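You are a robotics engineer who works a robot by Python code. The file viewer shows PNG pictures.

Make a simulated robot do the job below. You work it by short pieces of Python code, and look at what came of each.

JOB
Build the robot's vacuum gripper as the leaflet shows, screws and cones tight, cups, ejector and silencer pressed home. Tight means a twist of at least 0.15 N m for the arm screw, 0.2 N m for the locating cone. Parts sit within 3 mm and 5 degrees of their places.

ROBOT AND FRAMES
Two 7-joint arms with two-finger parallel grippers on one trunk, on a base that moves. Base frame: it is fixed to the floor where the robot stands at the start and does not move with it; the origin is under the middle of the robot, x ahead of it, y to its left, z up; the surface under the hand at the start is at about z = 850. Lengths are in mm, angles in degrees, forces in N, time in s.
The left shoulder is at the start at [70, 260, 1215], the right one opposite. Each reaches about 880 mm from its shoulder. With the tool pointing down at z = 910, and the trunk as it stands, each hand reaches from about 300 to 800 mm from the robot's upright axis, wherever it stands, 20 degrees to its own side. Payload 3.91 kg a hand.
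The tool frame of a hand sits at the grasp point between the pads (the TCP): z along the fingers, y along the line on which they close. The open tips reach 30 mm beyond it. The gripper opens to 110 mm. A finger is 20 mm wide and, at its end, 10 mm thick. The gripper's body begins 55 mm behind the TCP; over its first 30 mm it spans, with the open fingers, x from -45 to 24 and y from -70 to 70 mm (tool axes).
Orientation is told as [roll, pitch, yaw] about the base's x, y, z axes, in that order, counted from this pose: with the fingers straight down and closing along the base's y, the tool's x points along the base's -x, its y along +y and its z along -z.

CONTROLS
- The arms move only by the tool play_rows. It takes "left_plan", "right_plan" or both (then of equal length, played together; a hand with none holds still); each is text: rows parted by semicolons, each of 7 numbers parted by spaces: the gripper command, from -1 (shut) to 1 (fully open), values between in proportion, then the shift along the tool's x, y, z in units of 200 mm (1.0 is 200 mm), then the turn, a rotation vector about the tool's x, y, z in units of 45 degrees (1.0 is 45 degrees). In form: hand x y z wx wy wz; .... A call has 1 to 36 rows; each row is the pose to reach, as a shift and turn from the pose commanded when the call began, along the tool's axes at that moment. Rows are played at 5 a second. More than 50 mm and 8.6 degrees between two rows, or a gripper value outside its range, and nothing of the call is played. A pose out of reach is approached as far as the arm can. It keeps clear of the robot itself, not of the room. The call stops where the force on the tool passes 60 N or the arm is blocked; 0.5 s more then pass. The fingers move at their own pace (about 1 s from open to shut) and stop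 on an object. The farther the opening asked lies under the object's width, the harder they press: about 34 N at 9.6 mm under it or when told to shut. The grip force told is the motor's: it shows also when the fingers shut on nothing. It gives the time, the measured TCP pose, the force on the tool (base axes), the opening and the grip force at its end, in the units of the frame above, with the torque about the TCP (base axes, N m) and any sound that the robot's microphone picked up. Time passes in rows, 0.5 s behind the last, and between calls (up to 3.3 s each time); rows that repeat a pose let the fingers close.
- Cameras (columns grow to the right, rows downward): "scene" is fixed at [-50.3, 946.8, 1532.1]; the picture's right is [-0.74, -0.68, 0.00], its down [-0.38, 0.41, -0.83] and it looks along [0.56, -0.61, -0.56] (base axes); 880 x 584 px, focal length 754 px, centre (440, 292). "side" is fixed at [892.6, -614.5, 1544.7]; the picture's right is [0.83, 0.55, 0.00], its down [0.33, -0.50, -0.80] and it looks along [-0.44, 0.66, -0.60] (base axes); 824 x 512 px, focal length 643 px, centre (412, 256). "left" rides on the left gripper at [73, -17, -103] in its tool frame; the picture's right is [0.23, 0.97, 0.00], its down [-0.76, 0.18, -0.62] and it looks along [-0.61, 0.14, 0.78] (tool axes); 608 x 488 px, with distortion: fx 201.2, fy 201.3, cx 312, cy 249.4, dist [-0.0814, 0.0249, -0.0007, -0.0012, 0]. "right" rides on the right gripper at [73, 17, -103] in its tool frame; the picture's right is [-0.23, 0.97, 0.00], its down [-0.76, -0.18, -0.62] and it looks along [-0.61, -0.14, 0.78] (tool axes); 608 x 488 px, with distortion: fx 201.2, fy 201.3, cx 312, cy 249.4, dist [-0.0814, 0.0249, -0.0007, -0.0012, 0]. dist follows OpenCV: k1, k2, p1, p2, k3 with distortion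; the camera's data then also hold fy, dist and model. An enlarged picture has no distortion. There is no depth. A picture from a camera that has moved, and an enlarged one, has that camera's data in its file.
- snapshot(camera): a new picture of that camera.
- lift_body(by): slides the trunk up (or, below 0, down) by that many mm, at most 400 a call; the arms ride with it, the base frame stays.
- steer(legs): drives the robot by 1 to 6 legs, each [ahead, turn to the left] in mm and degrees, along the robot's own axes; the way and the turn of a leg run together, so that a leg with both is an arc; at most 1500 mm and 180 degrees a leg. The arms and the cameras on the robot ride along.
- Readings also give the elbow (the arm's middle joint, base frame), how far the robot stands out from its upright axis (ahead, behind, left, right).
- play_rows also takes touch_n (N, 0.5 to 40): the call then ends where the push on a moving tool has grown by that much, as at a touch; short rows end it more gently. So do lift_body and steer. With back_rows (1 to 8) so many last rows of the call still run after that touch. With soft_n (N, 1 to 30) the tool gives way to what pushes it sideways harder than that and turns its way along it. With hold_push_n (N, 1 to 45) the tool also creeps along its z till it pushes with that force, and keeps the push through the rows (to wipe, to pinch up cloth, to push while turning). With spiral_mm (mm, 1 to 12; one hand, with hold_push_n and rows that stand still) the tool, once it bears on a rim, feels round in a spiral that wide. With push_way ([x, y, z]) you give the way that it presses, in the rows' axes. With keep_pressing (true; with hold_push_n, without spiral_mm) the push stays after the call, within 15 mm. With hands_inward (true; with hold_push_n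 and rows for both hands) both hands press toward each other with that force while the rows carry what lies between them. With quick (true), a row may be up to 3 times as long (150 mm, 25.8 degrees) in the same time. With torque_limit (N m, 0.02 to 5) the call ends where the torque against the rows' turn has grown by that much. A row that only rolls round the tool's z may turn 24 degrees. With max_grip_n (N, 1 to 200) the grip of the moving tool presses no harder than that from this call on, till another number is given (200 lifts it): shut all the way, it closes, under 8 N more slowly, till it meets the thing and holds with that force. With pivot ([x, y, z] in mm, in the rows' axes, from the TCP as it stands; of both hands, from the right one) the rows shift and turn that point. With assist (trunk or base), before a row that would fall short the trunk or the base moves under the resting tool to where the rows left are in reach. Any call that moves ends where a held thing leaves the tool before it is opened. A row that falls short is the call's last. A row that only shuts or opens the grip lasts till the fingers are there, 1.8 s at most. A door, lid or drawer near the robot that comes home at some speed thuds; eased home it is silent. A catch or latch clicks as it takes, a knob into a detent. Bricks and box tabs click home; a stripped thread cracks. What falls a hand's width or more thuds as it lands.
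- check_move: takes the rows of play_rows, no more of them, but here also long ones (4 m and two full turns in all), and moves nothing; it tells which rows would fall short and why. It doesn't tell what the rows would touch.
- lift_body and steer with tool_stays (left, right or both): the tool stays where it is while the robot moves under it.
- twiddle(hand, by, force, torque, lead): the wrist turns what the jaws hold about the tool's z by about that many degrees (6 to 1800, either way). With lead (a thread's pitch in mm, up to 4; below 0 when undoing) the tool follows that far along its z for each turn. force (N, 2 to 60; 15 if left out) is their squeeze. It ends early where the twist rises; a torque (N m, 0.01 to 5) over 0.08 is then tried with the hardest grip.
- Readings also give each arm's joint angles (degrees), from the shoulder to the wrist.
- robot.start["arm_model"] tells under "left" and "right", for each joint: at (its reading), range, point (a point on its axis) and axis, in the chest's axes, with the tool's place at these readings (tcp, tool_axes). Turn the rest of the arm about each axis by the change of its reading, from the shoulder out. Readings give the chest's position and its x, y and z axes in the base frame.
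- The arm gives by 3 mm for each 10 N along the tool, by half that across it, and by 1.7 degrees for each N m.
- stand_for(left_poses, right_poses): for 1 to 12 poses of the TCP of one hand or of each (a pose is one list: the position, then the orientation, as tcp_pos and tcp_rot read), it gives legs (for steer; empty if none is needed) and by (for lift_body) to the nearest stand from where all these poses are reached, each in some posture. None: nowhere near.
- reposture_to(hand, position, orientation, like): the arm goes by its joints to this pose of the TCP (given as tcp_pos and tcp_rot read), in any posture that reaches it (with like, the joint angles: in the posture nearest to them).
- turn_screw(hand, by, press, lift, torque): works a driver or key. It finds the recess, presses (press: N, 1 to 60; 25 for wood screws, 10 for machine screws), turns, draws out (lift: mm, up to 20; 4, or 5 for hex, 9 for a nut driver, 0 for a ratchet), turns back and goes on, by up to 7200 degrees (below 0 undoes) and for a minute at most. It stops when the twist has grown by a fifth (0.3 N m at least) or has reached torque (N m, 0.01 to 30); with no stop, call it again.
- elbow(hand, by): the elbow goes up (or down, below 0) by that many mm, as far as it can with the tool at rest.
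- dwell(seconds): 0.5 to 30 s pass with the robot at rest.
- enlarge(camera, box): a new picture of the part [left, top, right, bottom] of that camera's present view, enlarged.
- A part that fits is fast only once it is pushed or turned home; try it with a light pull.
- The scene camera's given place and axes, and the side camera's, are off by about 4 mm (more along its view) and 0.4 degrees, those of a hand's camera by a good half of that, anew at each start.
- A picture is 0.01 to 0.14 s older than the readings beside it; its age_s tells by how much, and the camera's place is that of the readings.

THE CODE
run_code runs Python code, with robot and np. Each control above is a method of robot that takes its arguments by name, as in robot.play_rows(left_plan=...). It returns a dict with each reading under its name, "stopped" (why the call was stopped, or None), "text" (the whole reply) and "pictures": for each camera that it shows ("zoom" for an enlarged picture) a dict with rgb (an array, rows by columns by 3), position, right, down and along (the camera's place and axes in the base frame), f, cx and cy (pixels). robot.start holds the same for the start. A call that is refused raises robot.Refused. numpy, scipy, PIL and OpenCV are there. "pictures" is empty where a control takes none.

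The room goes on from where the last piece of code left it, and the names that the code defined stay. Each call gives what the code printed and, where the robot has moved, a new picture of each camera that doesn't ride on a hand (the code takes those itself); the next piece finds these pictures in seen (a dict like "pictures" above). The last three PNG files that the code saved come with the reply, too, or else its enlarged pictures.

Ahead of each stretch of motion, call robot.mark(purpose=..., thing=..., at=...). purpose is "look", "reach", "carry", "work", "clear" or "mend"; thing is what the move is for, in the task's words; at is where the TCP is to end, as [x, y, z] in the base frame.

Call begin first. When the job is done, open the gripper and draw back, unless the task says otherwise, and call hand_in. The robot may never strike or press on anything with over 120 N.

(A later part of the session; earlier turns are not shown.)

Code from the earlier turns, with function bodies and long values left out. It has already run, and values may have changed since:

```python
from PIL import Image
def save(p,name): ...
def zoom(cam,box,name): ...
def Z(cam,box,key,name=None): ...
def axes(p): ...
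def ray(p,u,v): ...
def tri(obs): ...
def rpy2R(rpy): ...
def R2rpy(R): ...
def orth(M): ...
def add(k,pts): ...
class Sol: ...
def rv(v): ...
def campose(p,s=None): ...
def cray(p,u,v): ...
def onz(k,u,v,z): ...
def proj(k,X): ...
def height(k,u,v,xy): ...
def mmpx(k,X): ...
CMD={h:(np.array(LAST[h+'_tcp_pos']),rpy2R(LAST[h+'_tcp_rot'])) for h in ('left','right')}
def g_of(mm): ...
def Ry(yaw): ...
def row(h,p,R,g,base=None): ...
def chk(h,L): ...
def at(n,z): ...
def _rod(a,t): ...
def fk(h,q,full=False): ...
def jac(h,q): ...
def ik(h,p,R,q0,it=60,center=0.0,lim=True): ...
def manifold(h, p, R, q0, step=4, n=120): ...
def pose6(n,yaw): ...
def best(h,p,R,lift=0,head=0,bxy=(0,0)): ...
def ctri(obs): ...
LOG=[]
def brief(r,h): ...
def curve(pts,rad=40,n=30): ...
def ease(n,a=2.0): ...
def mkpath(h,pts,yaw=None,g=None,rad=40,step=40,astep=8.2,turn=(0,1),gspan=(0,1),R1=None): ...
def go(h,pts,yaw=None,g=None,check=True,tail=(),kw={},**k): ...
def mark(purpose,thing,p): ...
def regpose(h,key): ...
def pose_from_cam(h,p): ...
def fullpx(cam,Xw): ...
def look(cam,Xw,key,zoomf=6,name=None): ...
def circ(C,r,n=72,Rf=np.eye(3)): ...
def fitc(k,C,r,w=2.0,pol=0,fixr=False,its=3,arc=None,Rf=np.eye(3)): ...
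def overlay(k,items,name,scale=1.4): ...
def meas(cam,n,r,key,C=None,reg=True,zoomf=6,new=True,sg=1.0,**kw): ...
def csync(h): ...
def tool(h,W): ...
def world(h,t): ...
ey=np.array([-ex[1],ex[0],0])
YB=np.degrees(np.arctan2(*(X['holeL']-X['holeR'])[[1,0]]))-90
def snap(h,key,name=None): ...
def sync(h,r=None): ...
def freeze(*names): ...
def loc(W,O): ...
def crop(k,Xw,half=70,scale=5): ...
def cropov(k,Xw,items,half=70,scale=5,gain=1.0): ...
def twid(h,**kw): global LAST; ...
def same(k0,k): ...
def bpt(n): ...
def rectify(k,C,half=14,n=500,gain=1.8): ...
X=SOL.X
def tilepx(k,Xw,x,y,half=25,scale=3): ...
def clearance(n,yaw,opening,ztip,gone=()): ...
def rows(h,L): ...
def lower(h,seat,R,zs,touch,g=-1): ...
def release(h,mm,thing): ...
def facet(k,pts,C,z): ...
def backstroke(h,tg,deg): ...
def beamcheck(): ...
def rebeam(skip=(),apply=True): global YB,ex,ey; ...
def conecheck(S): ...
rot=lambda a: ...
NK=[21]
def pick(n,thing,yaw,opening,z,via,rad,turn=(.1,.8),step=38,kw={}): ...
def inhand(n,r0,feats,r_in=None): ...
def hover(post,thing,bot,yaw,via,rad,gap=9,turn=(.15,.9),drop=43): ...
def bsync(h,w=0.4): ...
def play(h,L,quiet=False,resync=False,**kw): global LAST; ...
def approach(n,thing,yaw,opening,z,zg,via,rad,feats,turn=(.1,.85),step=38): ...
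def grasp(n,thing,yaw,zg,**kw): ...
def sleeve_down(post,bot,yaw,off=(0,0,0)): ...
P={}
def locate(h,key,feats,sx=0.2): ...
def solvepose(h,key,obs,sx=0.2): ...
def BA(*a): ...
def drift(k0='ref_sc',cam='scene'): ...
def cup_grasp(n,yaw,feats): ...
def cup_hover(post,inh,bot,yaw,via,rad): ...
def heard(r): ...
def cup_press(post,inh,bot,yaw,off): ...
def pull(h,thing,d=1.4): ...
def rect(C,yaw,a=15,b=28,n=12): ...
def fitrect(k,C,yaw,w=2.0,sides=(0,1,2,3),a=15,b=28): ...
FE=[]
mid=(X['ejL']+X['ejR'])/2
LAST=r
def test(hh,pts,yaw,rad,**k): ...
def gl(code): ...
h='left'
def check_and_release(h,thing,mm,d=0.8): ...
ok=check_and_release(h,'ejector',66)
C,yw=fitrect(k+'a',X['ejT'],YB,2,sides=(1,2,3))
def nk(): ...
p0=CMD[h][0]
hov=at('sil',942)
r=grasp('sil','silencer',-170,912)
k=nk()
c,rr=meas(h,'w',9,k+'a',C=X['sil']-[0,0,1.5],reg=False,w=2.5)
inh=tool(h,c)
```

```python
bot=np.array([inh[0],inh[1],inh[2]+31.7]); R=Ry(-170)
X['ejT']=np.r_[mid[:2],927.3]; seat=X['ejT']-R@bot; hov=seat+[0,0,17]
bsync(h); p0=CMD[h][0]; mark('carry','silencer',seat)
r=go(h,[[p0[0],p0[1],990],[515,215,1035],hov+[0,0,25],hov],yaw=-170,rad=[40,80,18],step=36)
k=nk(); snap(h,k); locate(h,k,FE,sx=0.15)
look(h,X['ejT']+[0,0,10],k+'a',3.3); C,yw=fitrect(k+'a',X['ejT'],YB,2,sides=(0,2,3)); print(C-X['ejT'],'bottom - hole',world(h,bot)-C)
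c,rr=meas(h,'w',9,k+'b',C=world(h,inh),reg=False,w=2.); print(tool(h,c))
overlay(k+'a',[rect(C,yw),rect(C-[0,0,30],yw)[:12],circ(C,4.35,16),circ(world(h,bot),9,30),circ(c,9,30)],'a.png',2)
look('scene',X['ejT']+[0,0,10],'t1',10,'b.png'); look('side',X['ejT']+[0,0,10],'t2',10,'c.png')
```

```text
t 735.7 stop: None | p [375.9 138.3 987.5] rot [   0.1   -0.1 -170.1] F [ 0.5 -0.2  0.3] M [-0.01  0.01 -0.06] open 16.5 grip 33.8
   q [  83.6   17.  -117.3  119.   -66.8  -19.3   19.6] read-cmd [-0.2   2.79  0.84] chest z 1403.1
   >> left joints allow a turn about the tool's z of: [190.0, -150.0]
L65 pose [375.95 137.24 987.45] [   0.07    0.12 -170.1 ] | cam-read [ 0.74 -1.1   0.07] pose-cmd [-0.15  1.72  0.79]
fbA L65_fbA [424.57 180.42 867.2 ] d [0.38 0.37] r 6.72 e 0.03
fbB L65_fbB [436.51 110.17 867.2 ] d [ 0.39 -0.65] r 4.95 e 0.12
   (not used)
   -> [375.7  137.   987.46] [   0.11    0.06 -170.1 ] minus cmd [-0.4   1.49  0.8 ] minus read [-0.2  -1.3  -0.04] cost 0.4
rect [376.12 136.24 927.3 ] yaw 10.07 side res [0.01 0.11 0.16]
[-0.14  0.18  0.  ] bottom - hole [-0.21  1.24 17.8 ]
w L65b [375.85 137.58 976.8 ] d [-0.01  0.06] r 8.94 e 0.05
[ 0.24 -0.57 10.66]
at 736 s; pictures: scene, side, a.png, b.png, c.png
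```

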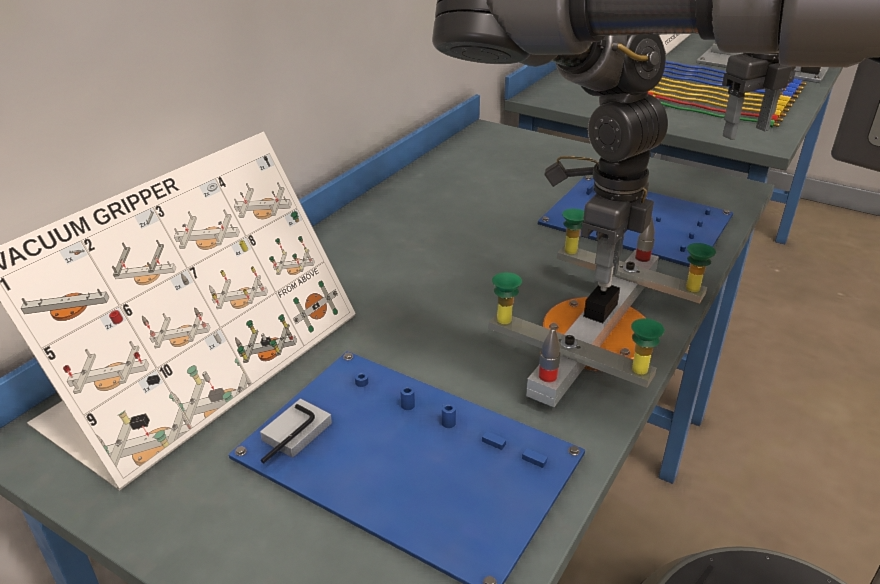

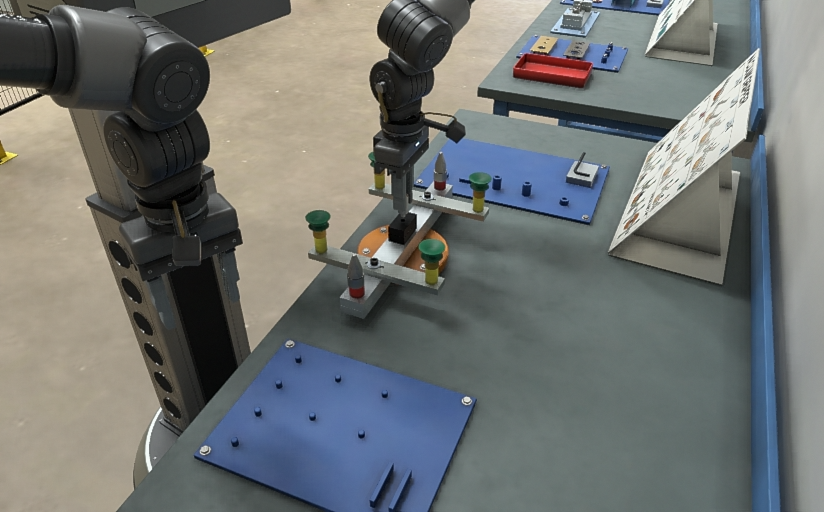

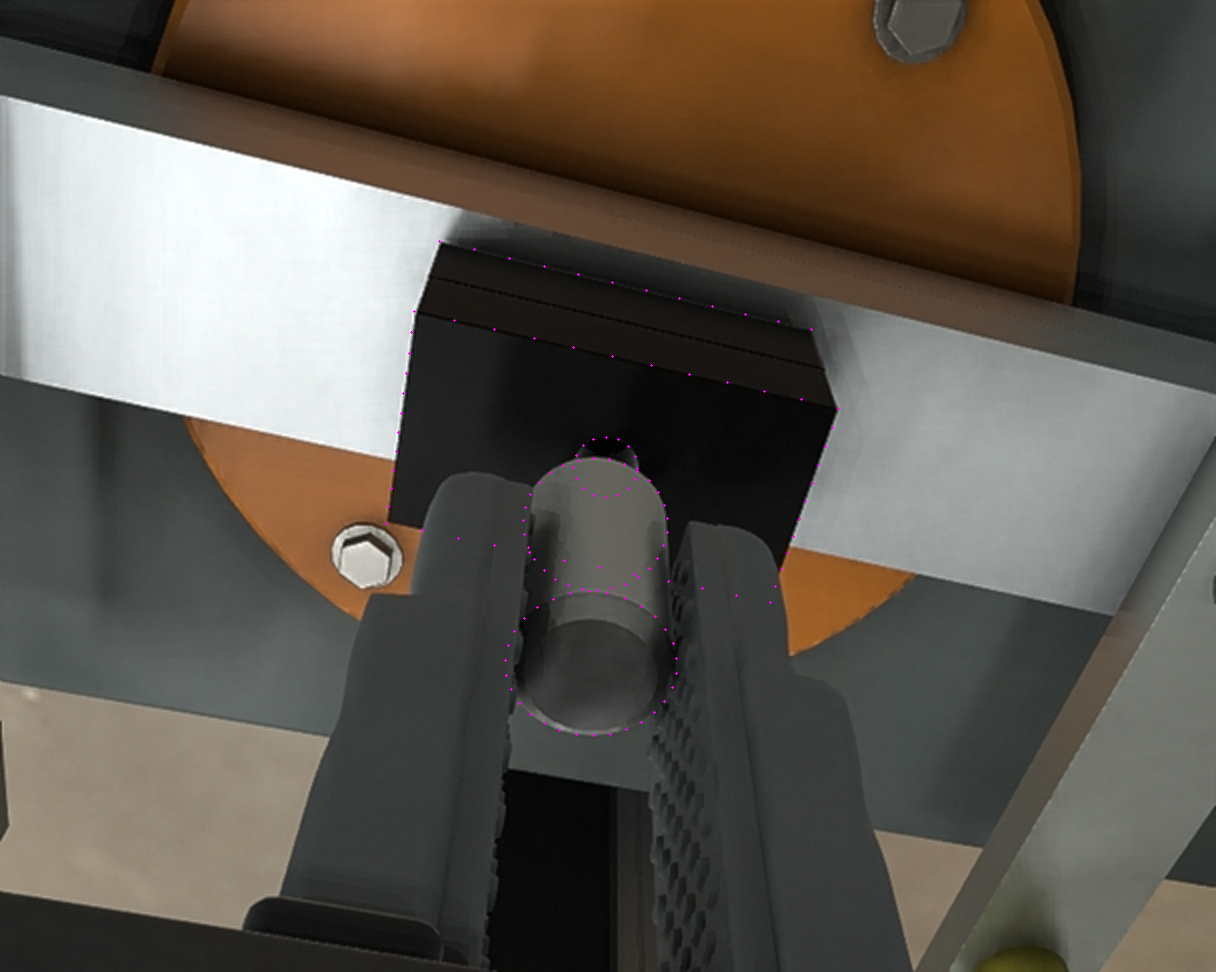

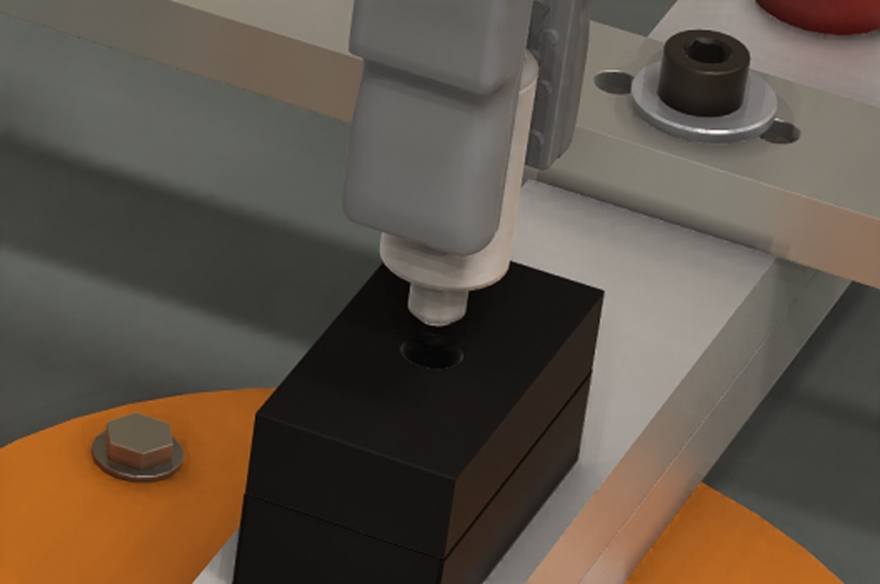

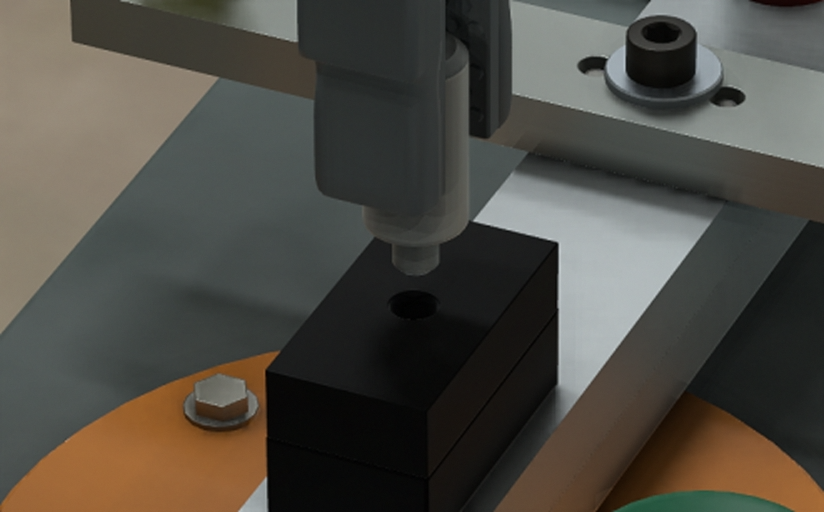

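```python
X['ejT']=C.copy(); bot[1]=-0.5
bsync(h); seat=X['ejT']-R@bot; mark('work','silencer',seat)
r=lower(h,seat,R,(15,12.5,10.5,8.5,6,4,2,0,-2,-4,-6,-8),12)
k=nk(); snap(h,k); print('bottom - hole',world(h,bot)-X['ejT'])
look('scene',X['ejT']+[0,0,0],'t1',10,'b.png'); same('ej_home','tmp'); save(P['tmp'],'c.png')
```

```text
t 738.5 stop: stopped in row 12 (left hand): the force on the tool changed by as much as was asked; the commanded pose now lies on the row's line, as far along as the tool got | p [376.5 136.1 970.7] rot [   0.1    0.  -170.1] F [-0.2  0.6  0.3] M [0.03 0.   0.  ] open 16.5 grip 34.1
   q [  81.3   16.9 -117.8  116.5  -65.8  -20.7   17.4] read-cmd [0.54 0.4  9.04] chest z 1403.4
   >> left joints allow a turn about the tool's z of: [190.0, -150.0]
   >> heard: snap
   >> stopped in row 12 (left hand): the force on the tool changed by as much as was asked; the commanded pose now lies on the row's line, as far along as the tool got
L66 pose [376.38 135.36 970.16] [  -0.      0.12 -169.98] | cam-read [ 0.18 -0.01 -1.55] pose-cmd [ 0.13  0.31 -0.44]
bottom - hole [ 0.51 -0.32  0.51]
at 739 s; pictures: scene, side, b.png, c.png
```

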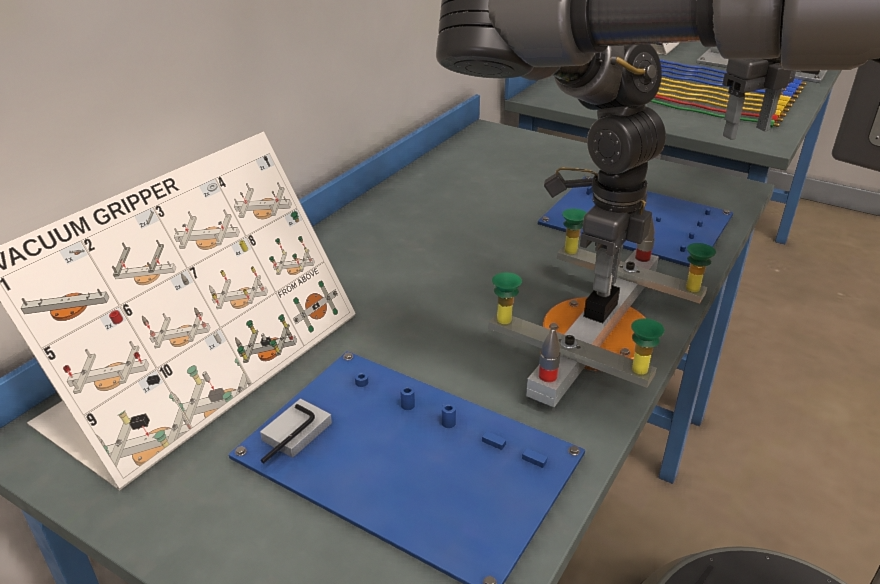

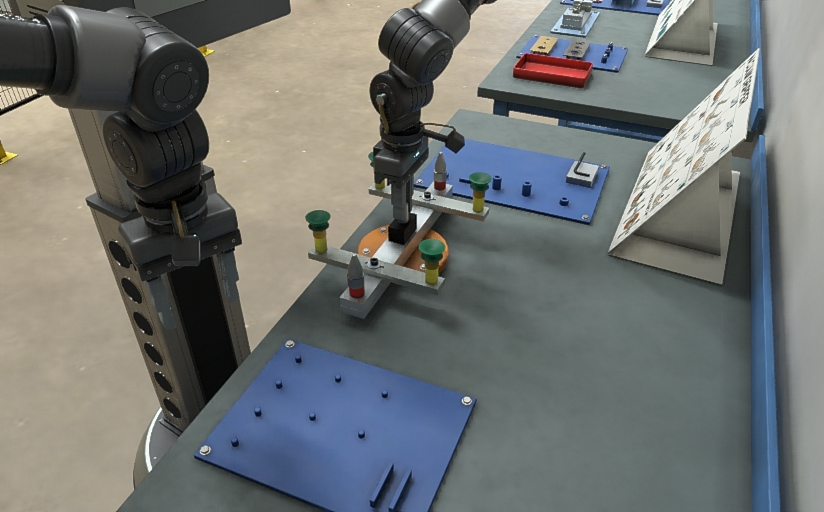

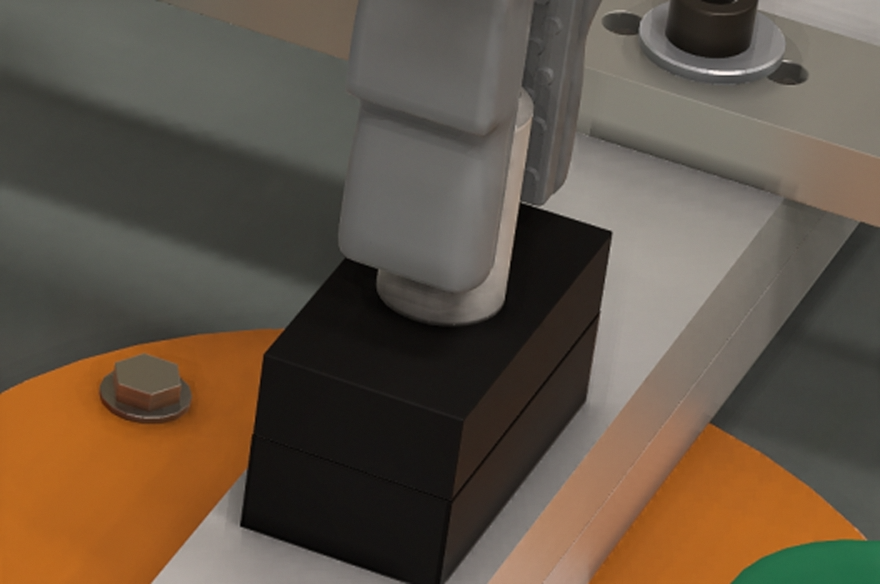

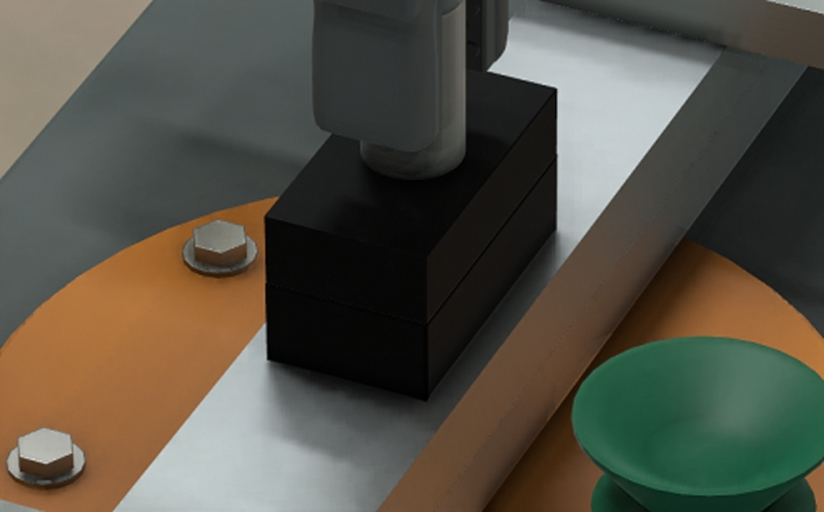

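```python
look('side',X['ejT']+[0,0,5],'sil_home',10); look('scene',X['ejT']+[0,0,5],'sil_home2',10)
ok=check_and_release(h,'silencer',32,d=1.0); print(ok)
same('sil_home2','tmp'); save(P['tmp'],'b.png'); same('ej_home','tmp'); save(P['tmp'],'c.png')
```

```text
pull: rose 0.0 [-0.1, 0.4, -0.1] ['left_mean force: [-0.43, 0.59, 0.5]']
t 740.3 stop: None | p [376.7 136.3 969. ] rot [   0.1   -0.1 -170.1] F [1.  0.7 0. ] M [-0.01 -0.03  0.  ] open 32.5 grip 0.1
   q [  81.2   16.8 -117.9  116.3  -65.8  -20.7   17.2] read-cmd [ 0.45  1.25 -0.8 ] chest z 1403.5
   >> left joints allow a turn about the tool's z of: [190.0, -150.0]
[]
True
at 740 s; pictures: scene, side, b.png, c.png
```

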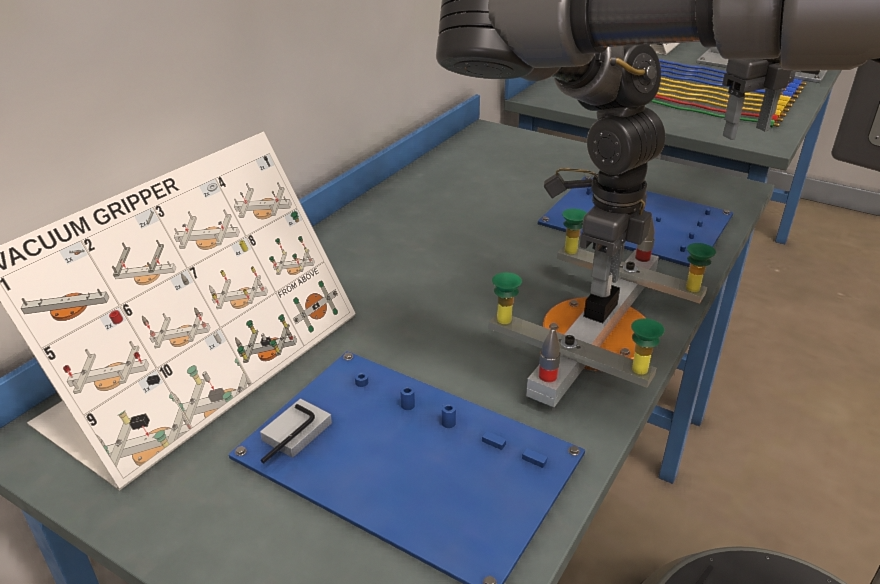

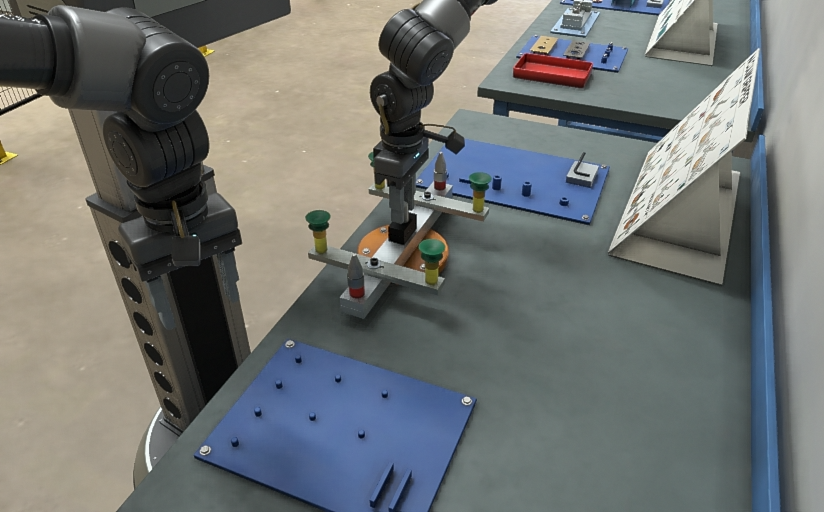

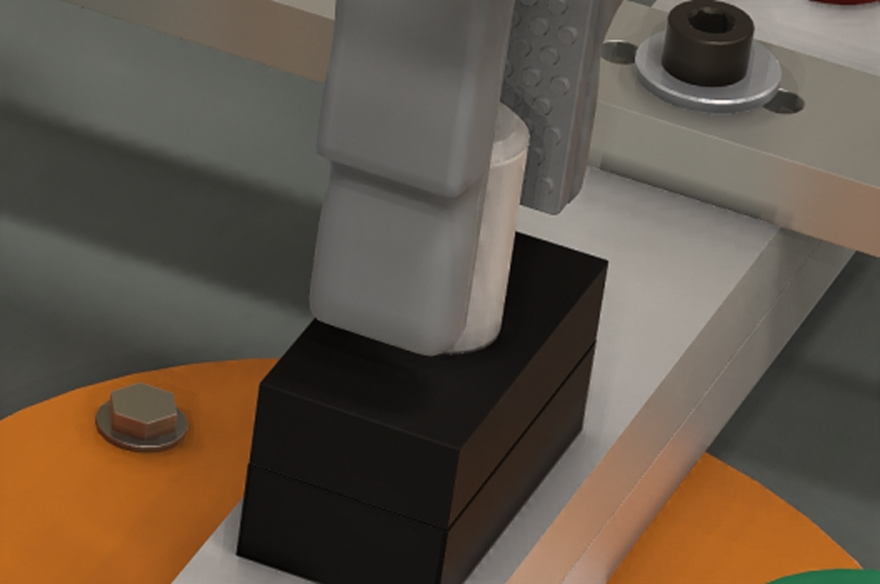

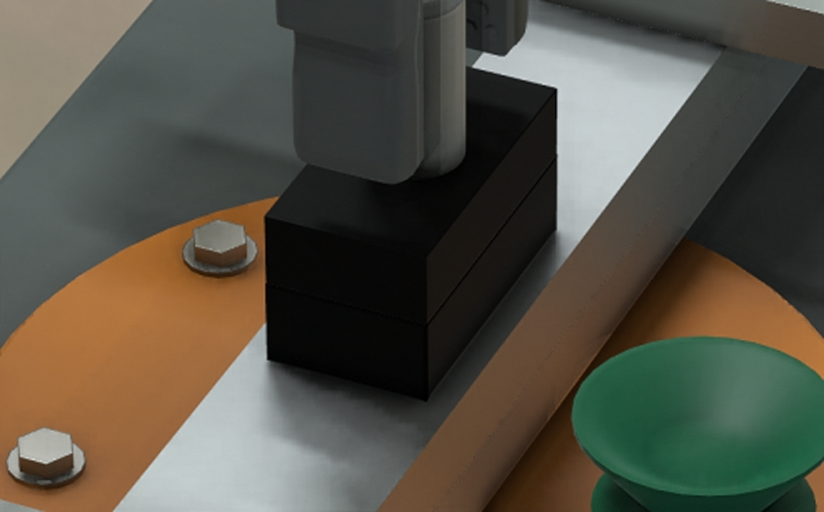

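```python
sync(h,LAST); p0=CMD[h][0]; pk=np.array([335,330,1120.]); mark('clear','silencer',pk)
r=go(h,[[p0[0],p0[1],1070],pk],g=g_of(70),gspan=(.35,.9),rad=[35],step=38)
print([(l[2]['time_s'],heard(l[2])) for l in LOG[-45:] if heard(l[2])])
look('side',[376,136,930],'fin_sd',2.6,'a.png'); look('scene',[376,136,930],'fin_sc',2.8,'b.png')
same('sil_home','tmp'); save(P['tmp'],'c.png')
```

```text
t 742.8 stop: None | p [ 334.   331.3 1120.8] rot [  -0.1   -0.1 -170.1] F [0.3 0.6 0. ] M [ 0.01 -0.01  0.  ] open 69.5 grip 0.1
   q [ 119.5   48.1 -140.1  143.9  -58.3   -9.     4.9] read-cmd [-1.   1.3  0.8] chest z 1402.0
   >> left joints allow a turn about the tool's z of: [170.0, -160.0]
[(658.6, ['heard: snap']), (659.8, ['heard: pop']), (663.6, ['heard: snap']), (678.4, ['heard: snap']), (692.0, ['heard: snap']), (708.5, ['heard: snap']), (710.2, ['heard: pop']), (724.5, ['heard: snap']), (738.5, ['heard: snap'])]
at 743 s; pictures: scene, side, a.png, b.png, c.png
```

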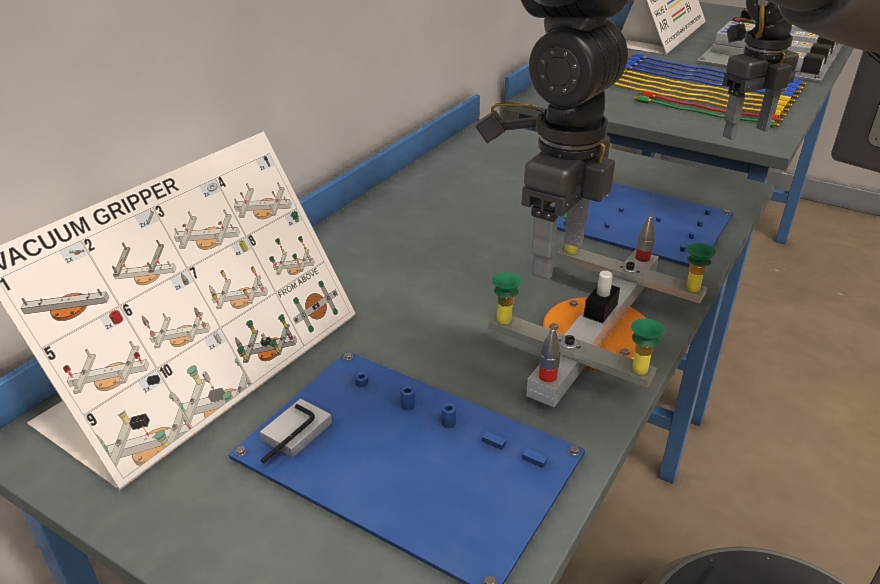

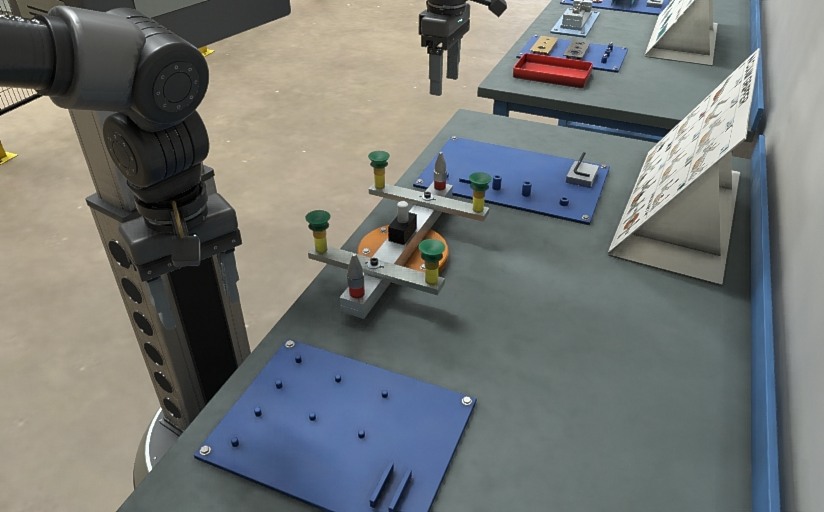

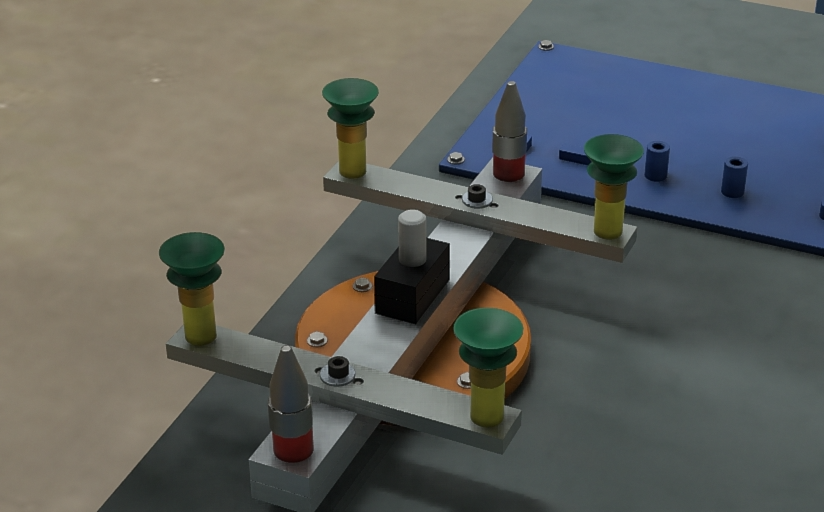

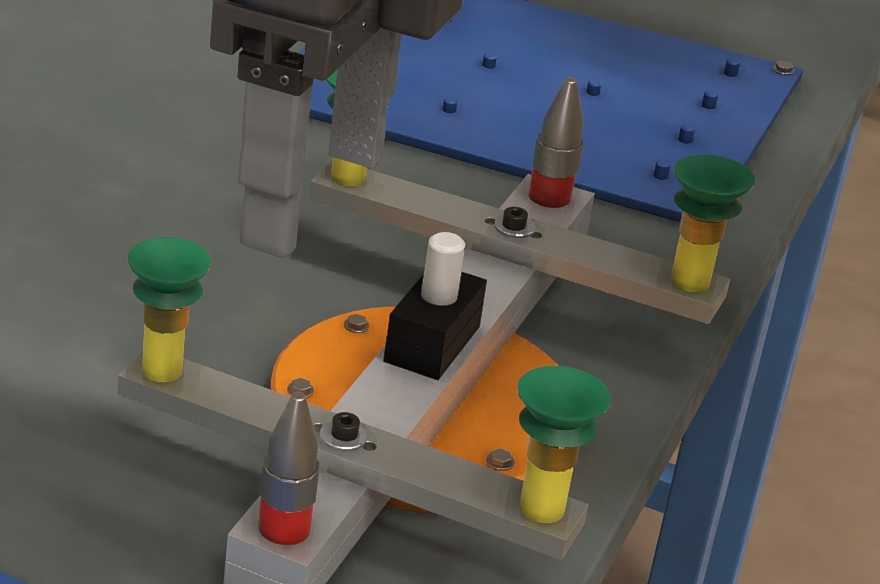

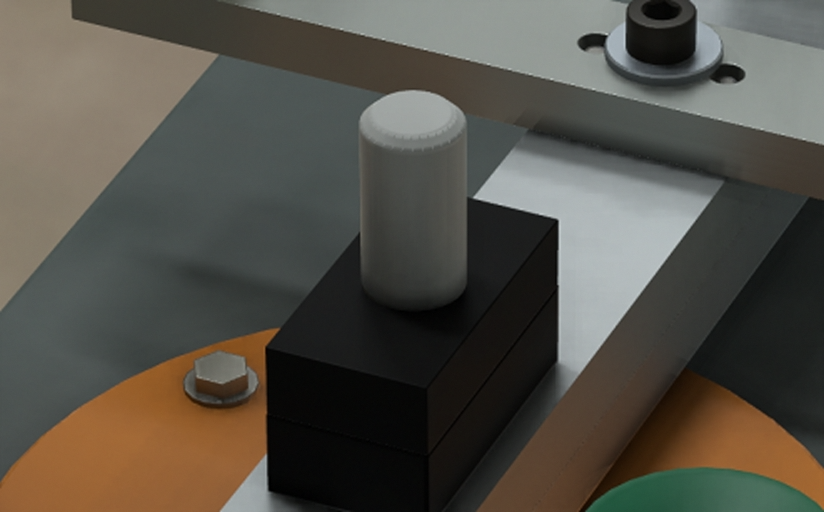

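```python
def tile(cam,W,half=130,z=9):
    look(cam,W,'tt',z); u,v=np.round(proj('tt',np.array(W,float))).astype(int); im=P['tt']['rgb']
    u=np.clip(u,half,im.shape[1]-half); v=np.clip(v,half,im.shape[0]-half)
    return (255*(im[v-half:v+half,u-half:u+half]/255.)**0.7).astype(np.uint8)
r1=[tile('side',X[n]-[0,0,13]) for n in ('pLn','pLf','pRn','pRf')]
r2=[tile('side',X['studL']-[0,0,16]),tile('side',X['studR']-[0,0,16]),tile('side',mid+110*ey+[0,0,15]),tile('side',mid-110*ey+[0,0,15])]
r3=[tile('scene',X[n]-[0,0,13]) for n in ('pLn','pLf','pRn')]+[tile('scene',X['ejT'])]
Image.fromarray(np.vstack([np.hstack(r1),np.hstack(r2),np.hstack(r3)])).save('a.png')
same('sil_home','tmp'); Image.fromarray((255*(np.hstack([P['sil_home']['rgb'][200:512,250:570],P['tmp']['rgb'][200:512,250:570]])/255.)**0.6).astype(np.uint8)).resize((1280,624)).save('b.png')
Z('scene',[225,275,345,365],'lf','c.png')
```

```text
at 743 s; pictures: a.png, b.png, c.png
```

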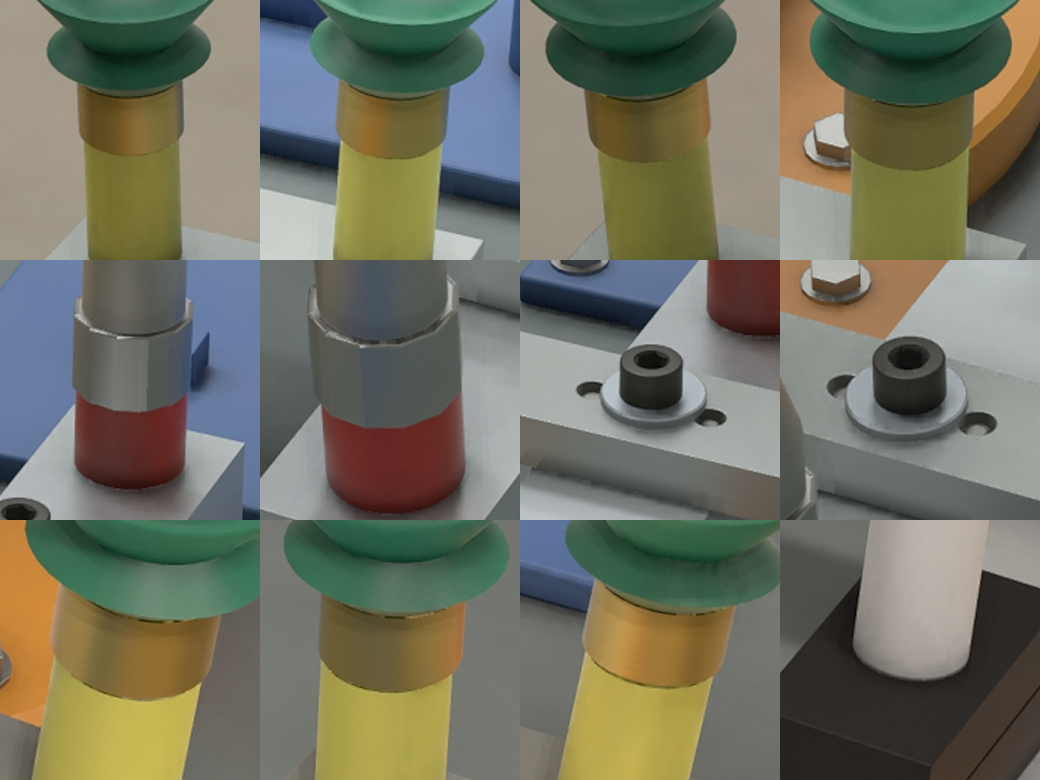

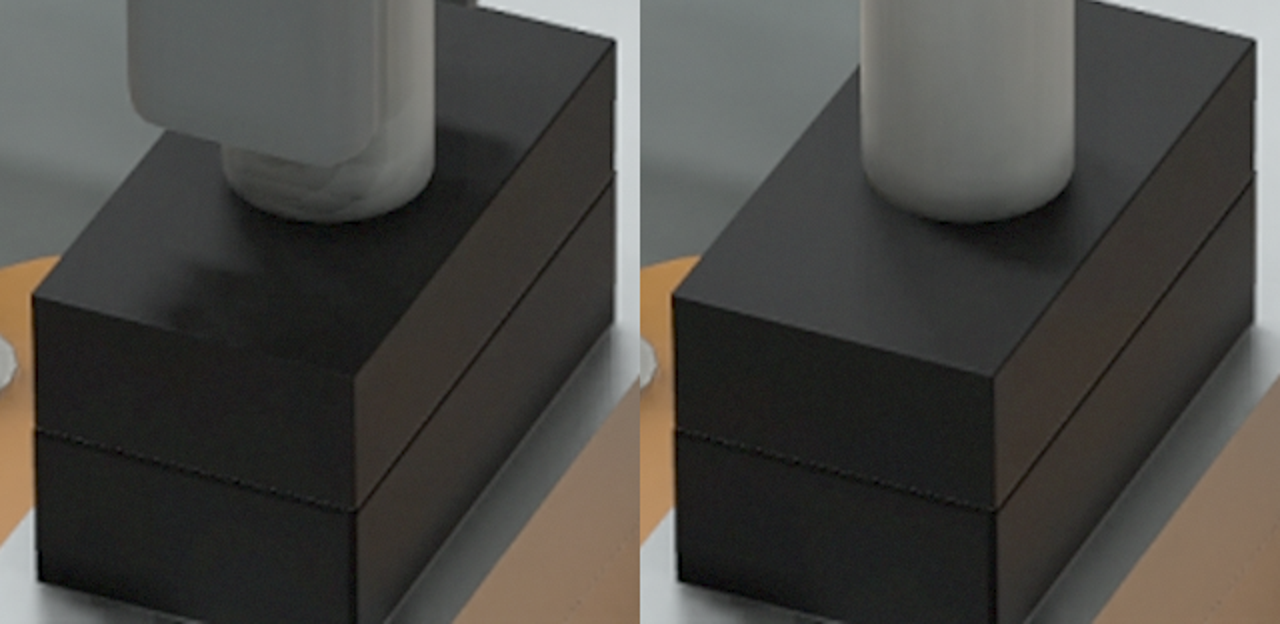

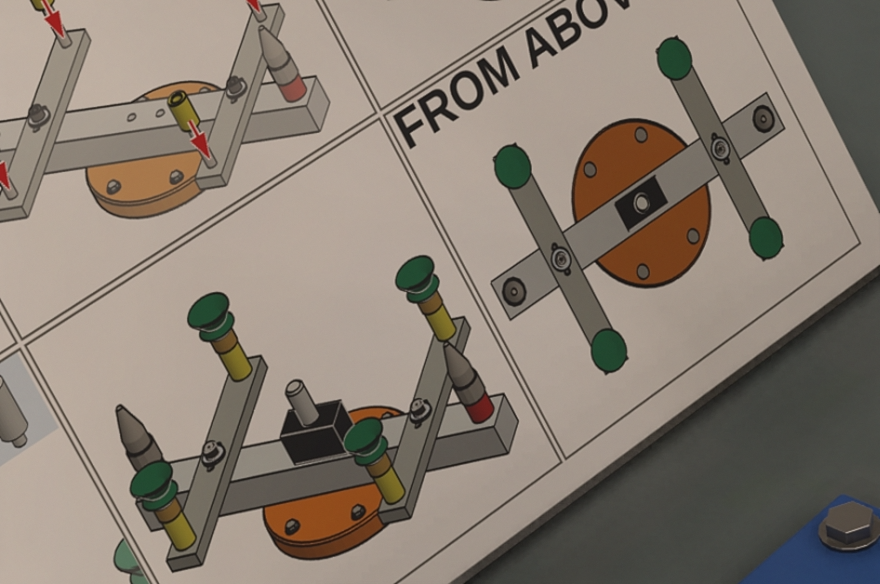

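Request:
hand_in()

```text
Handed in.
```

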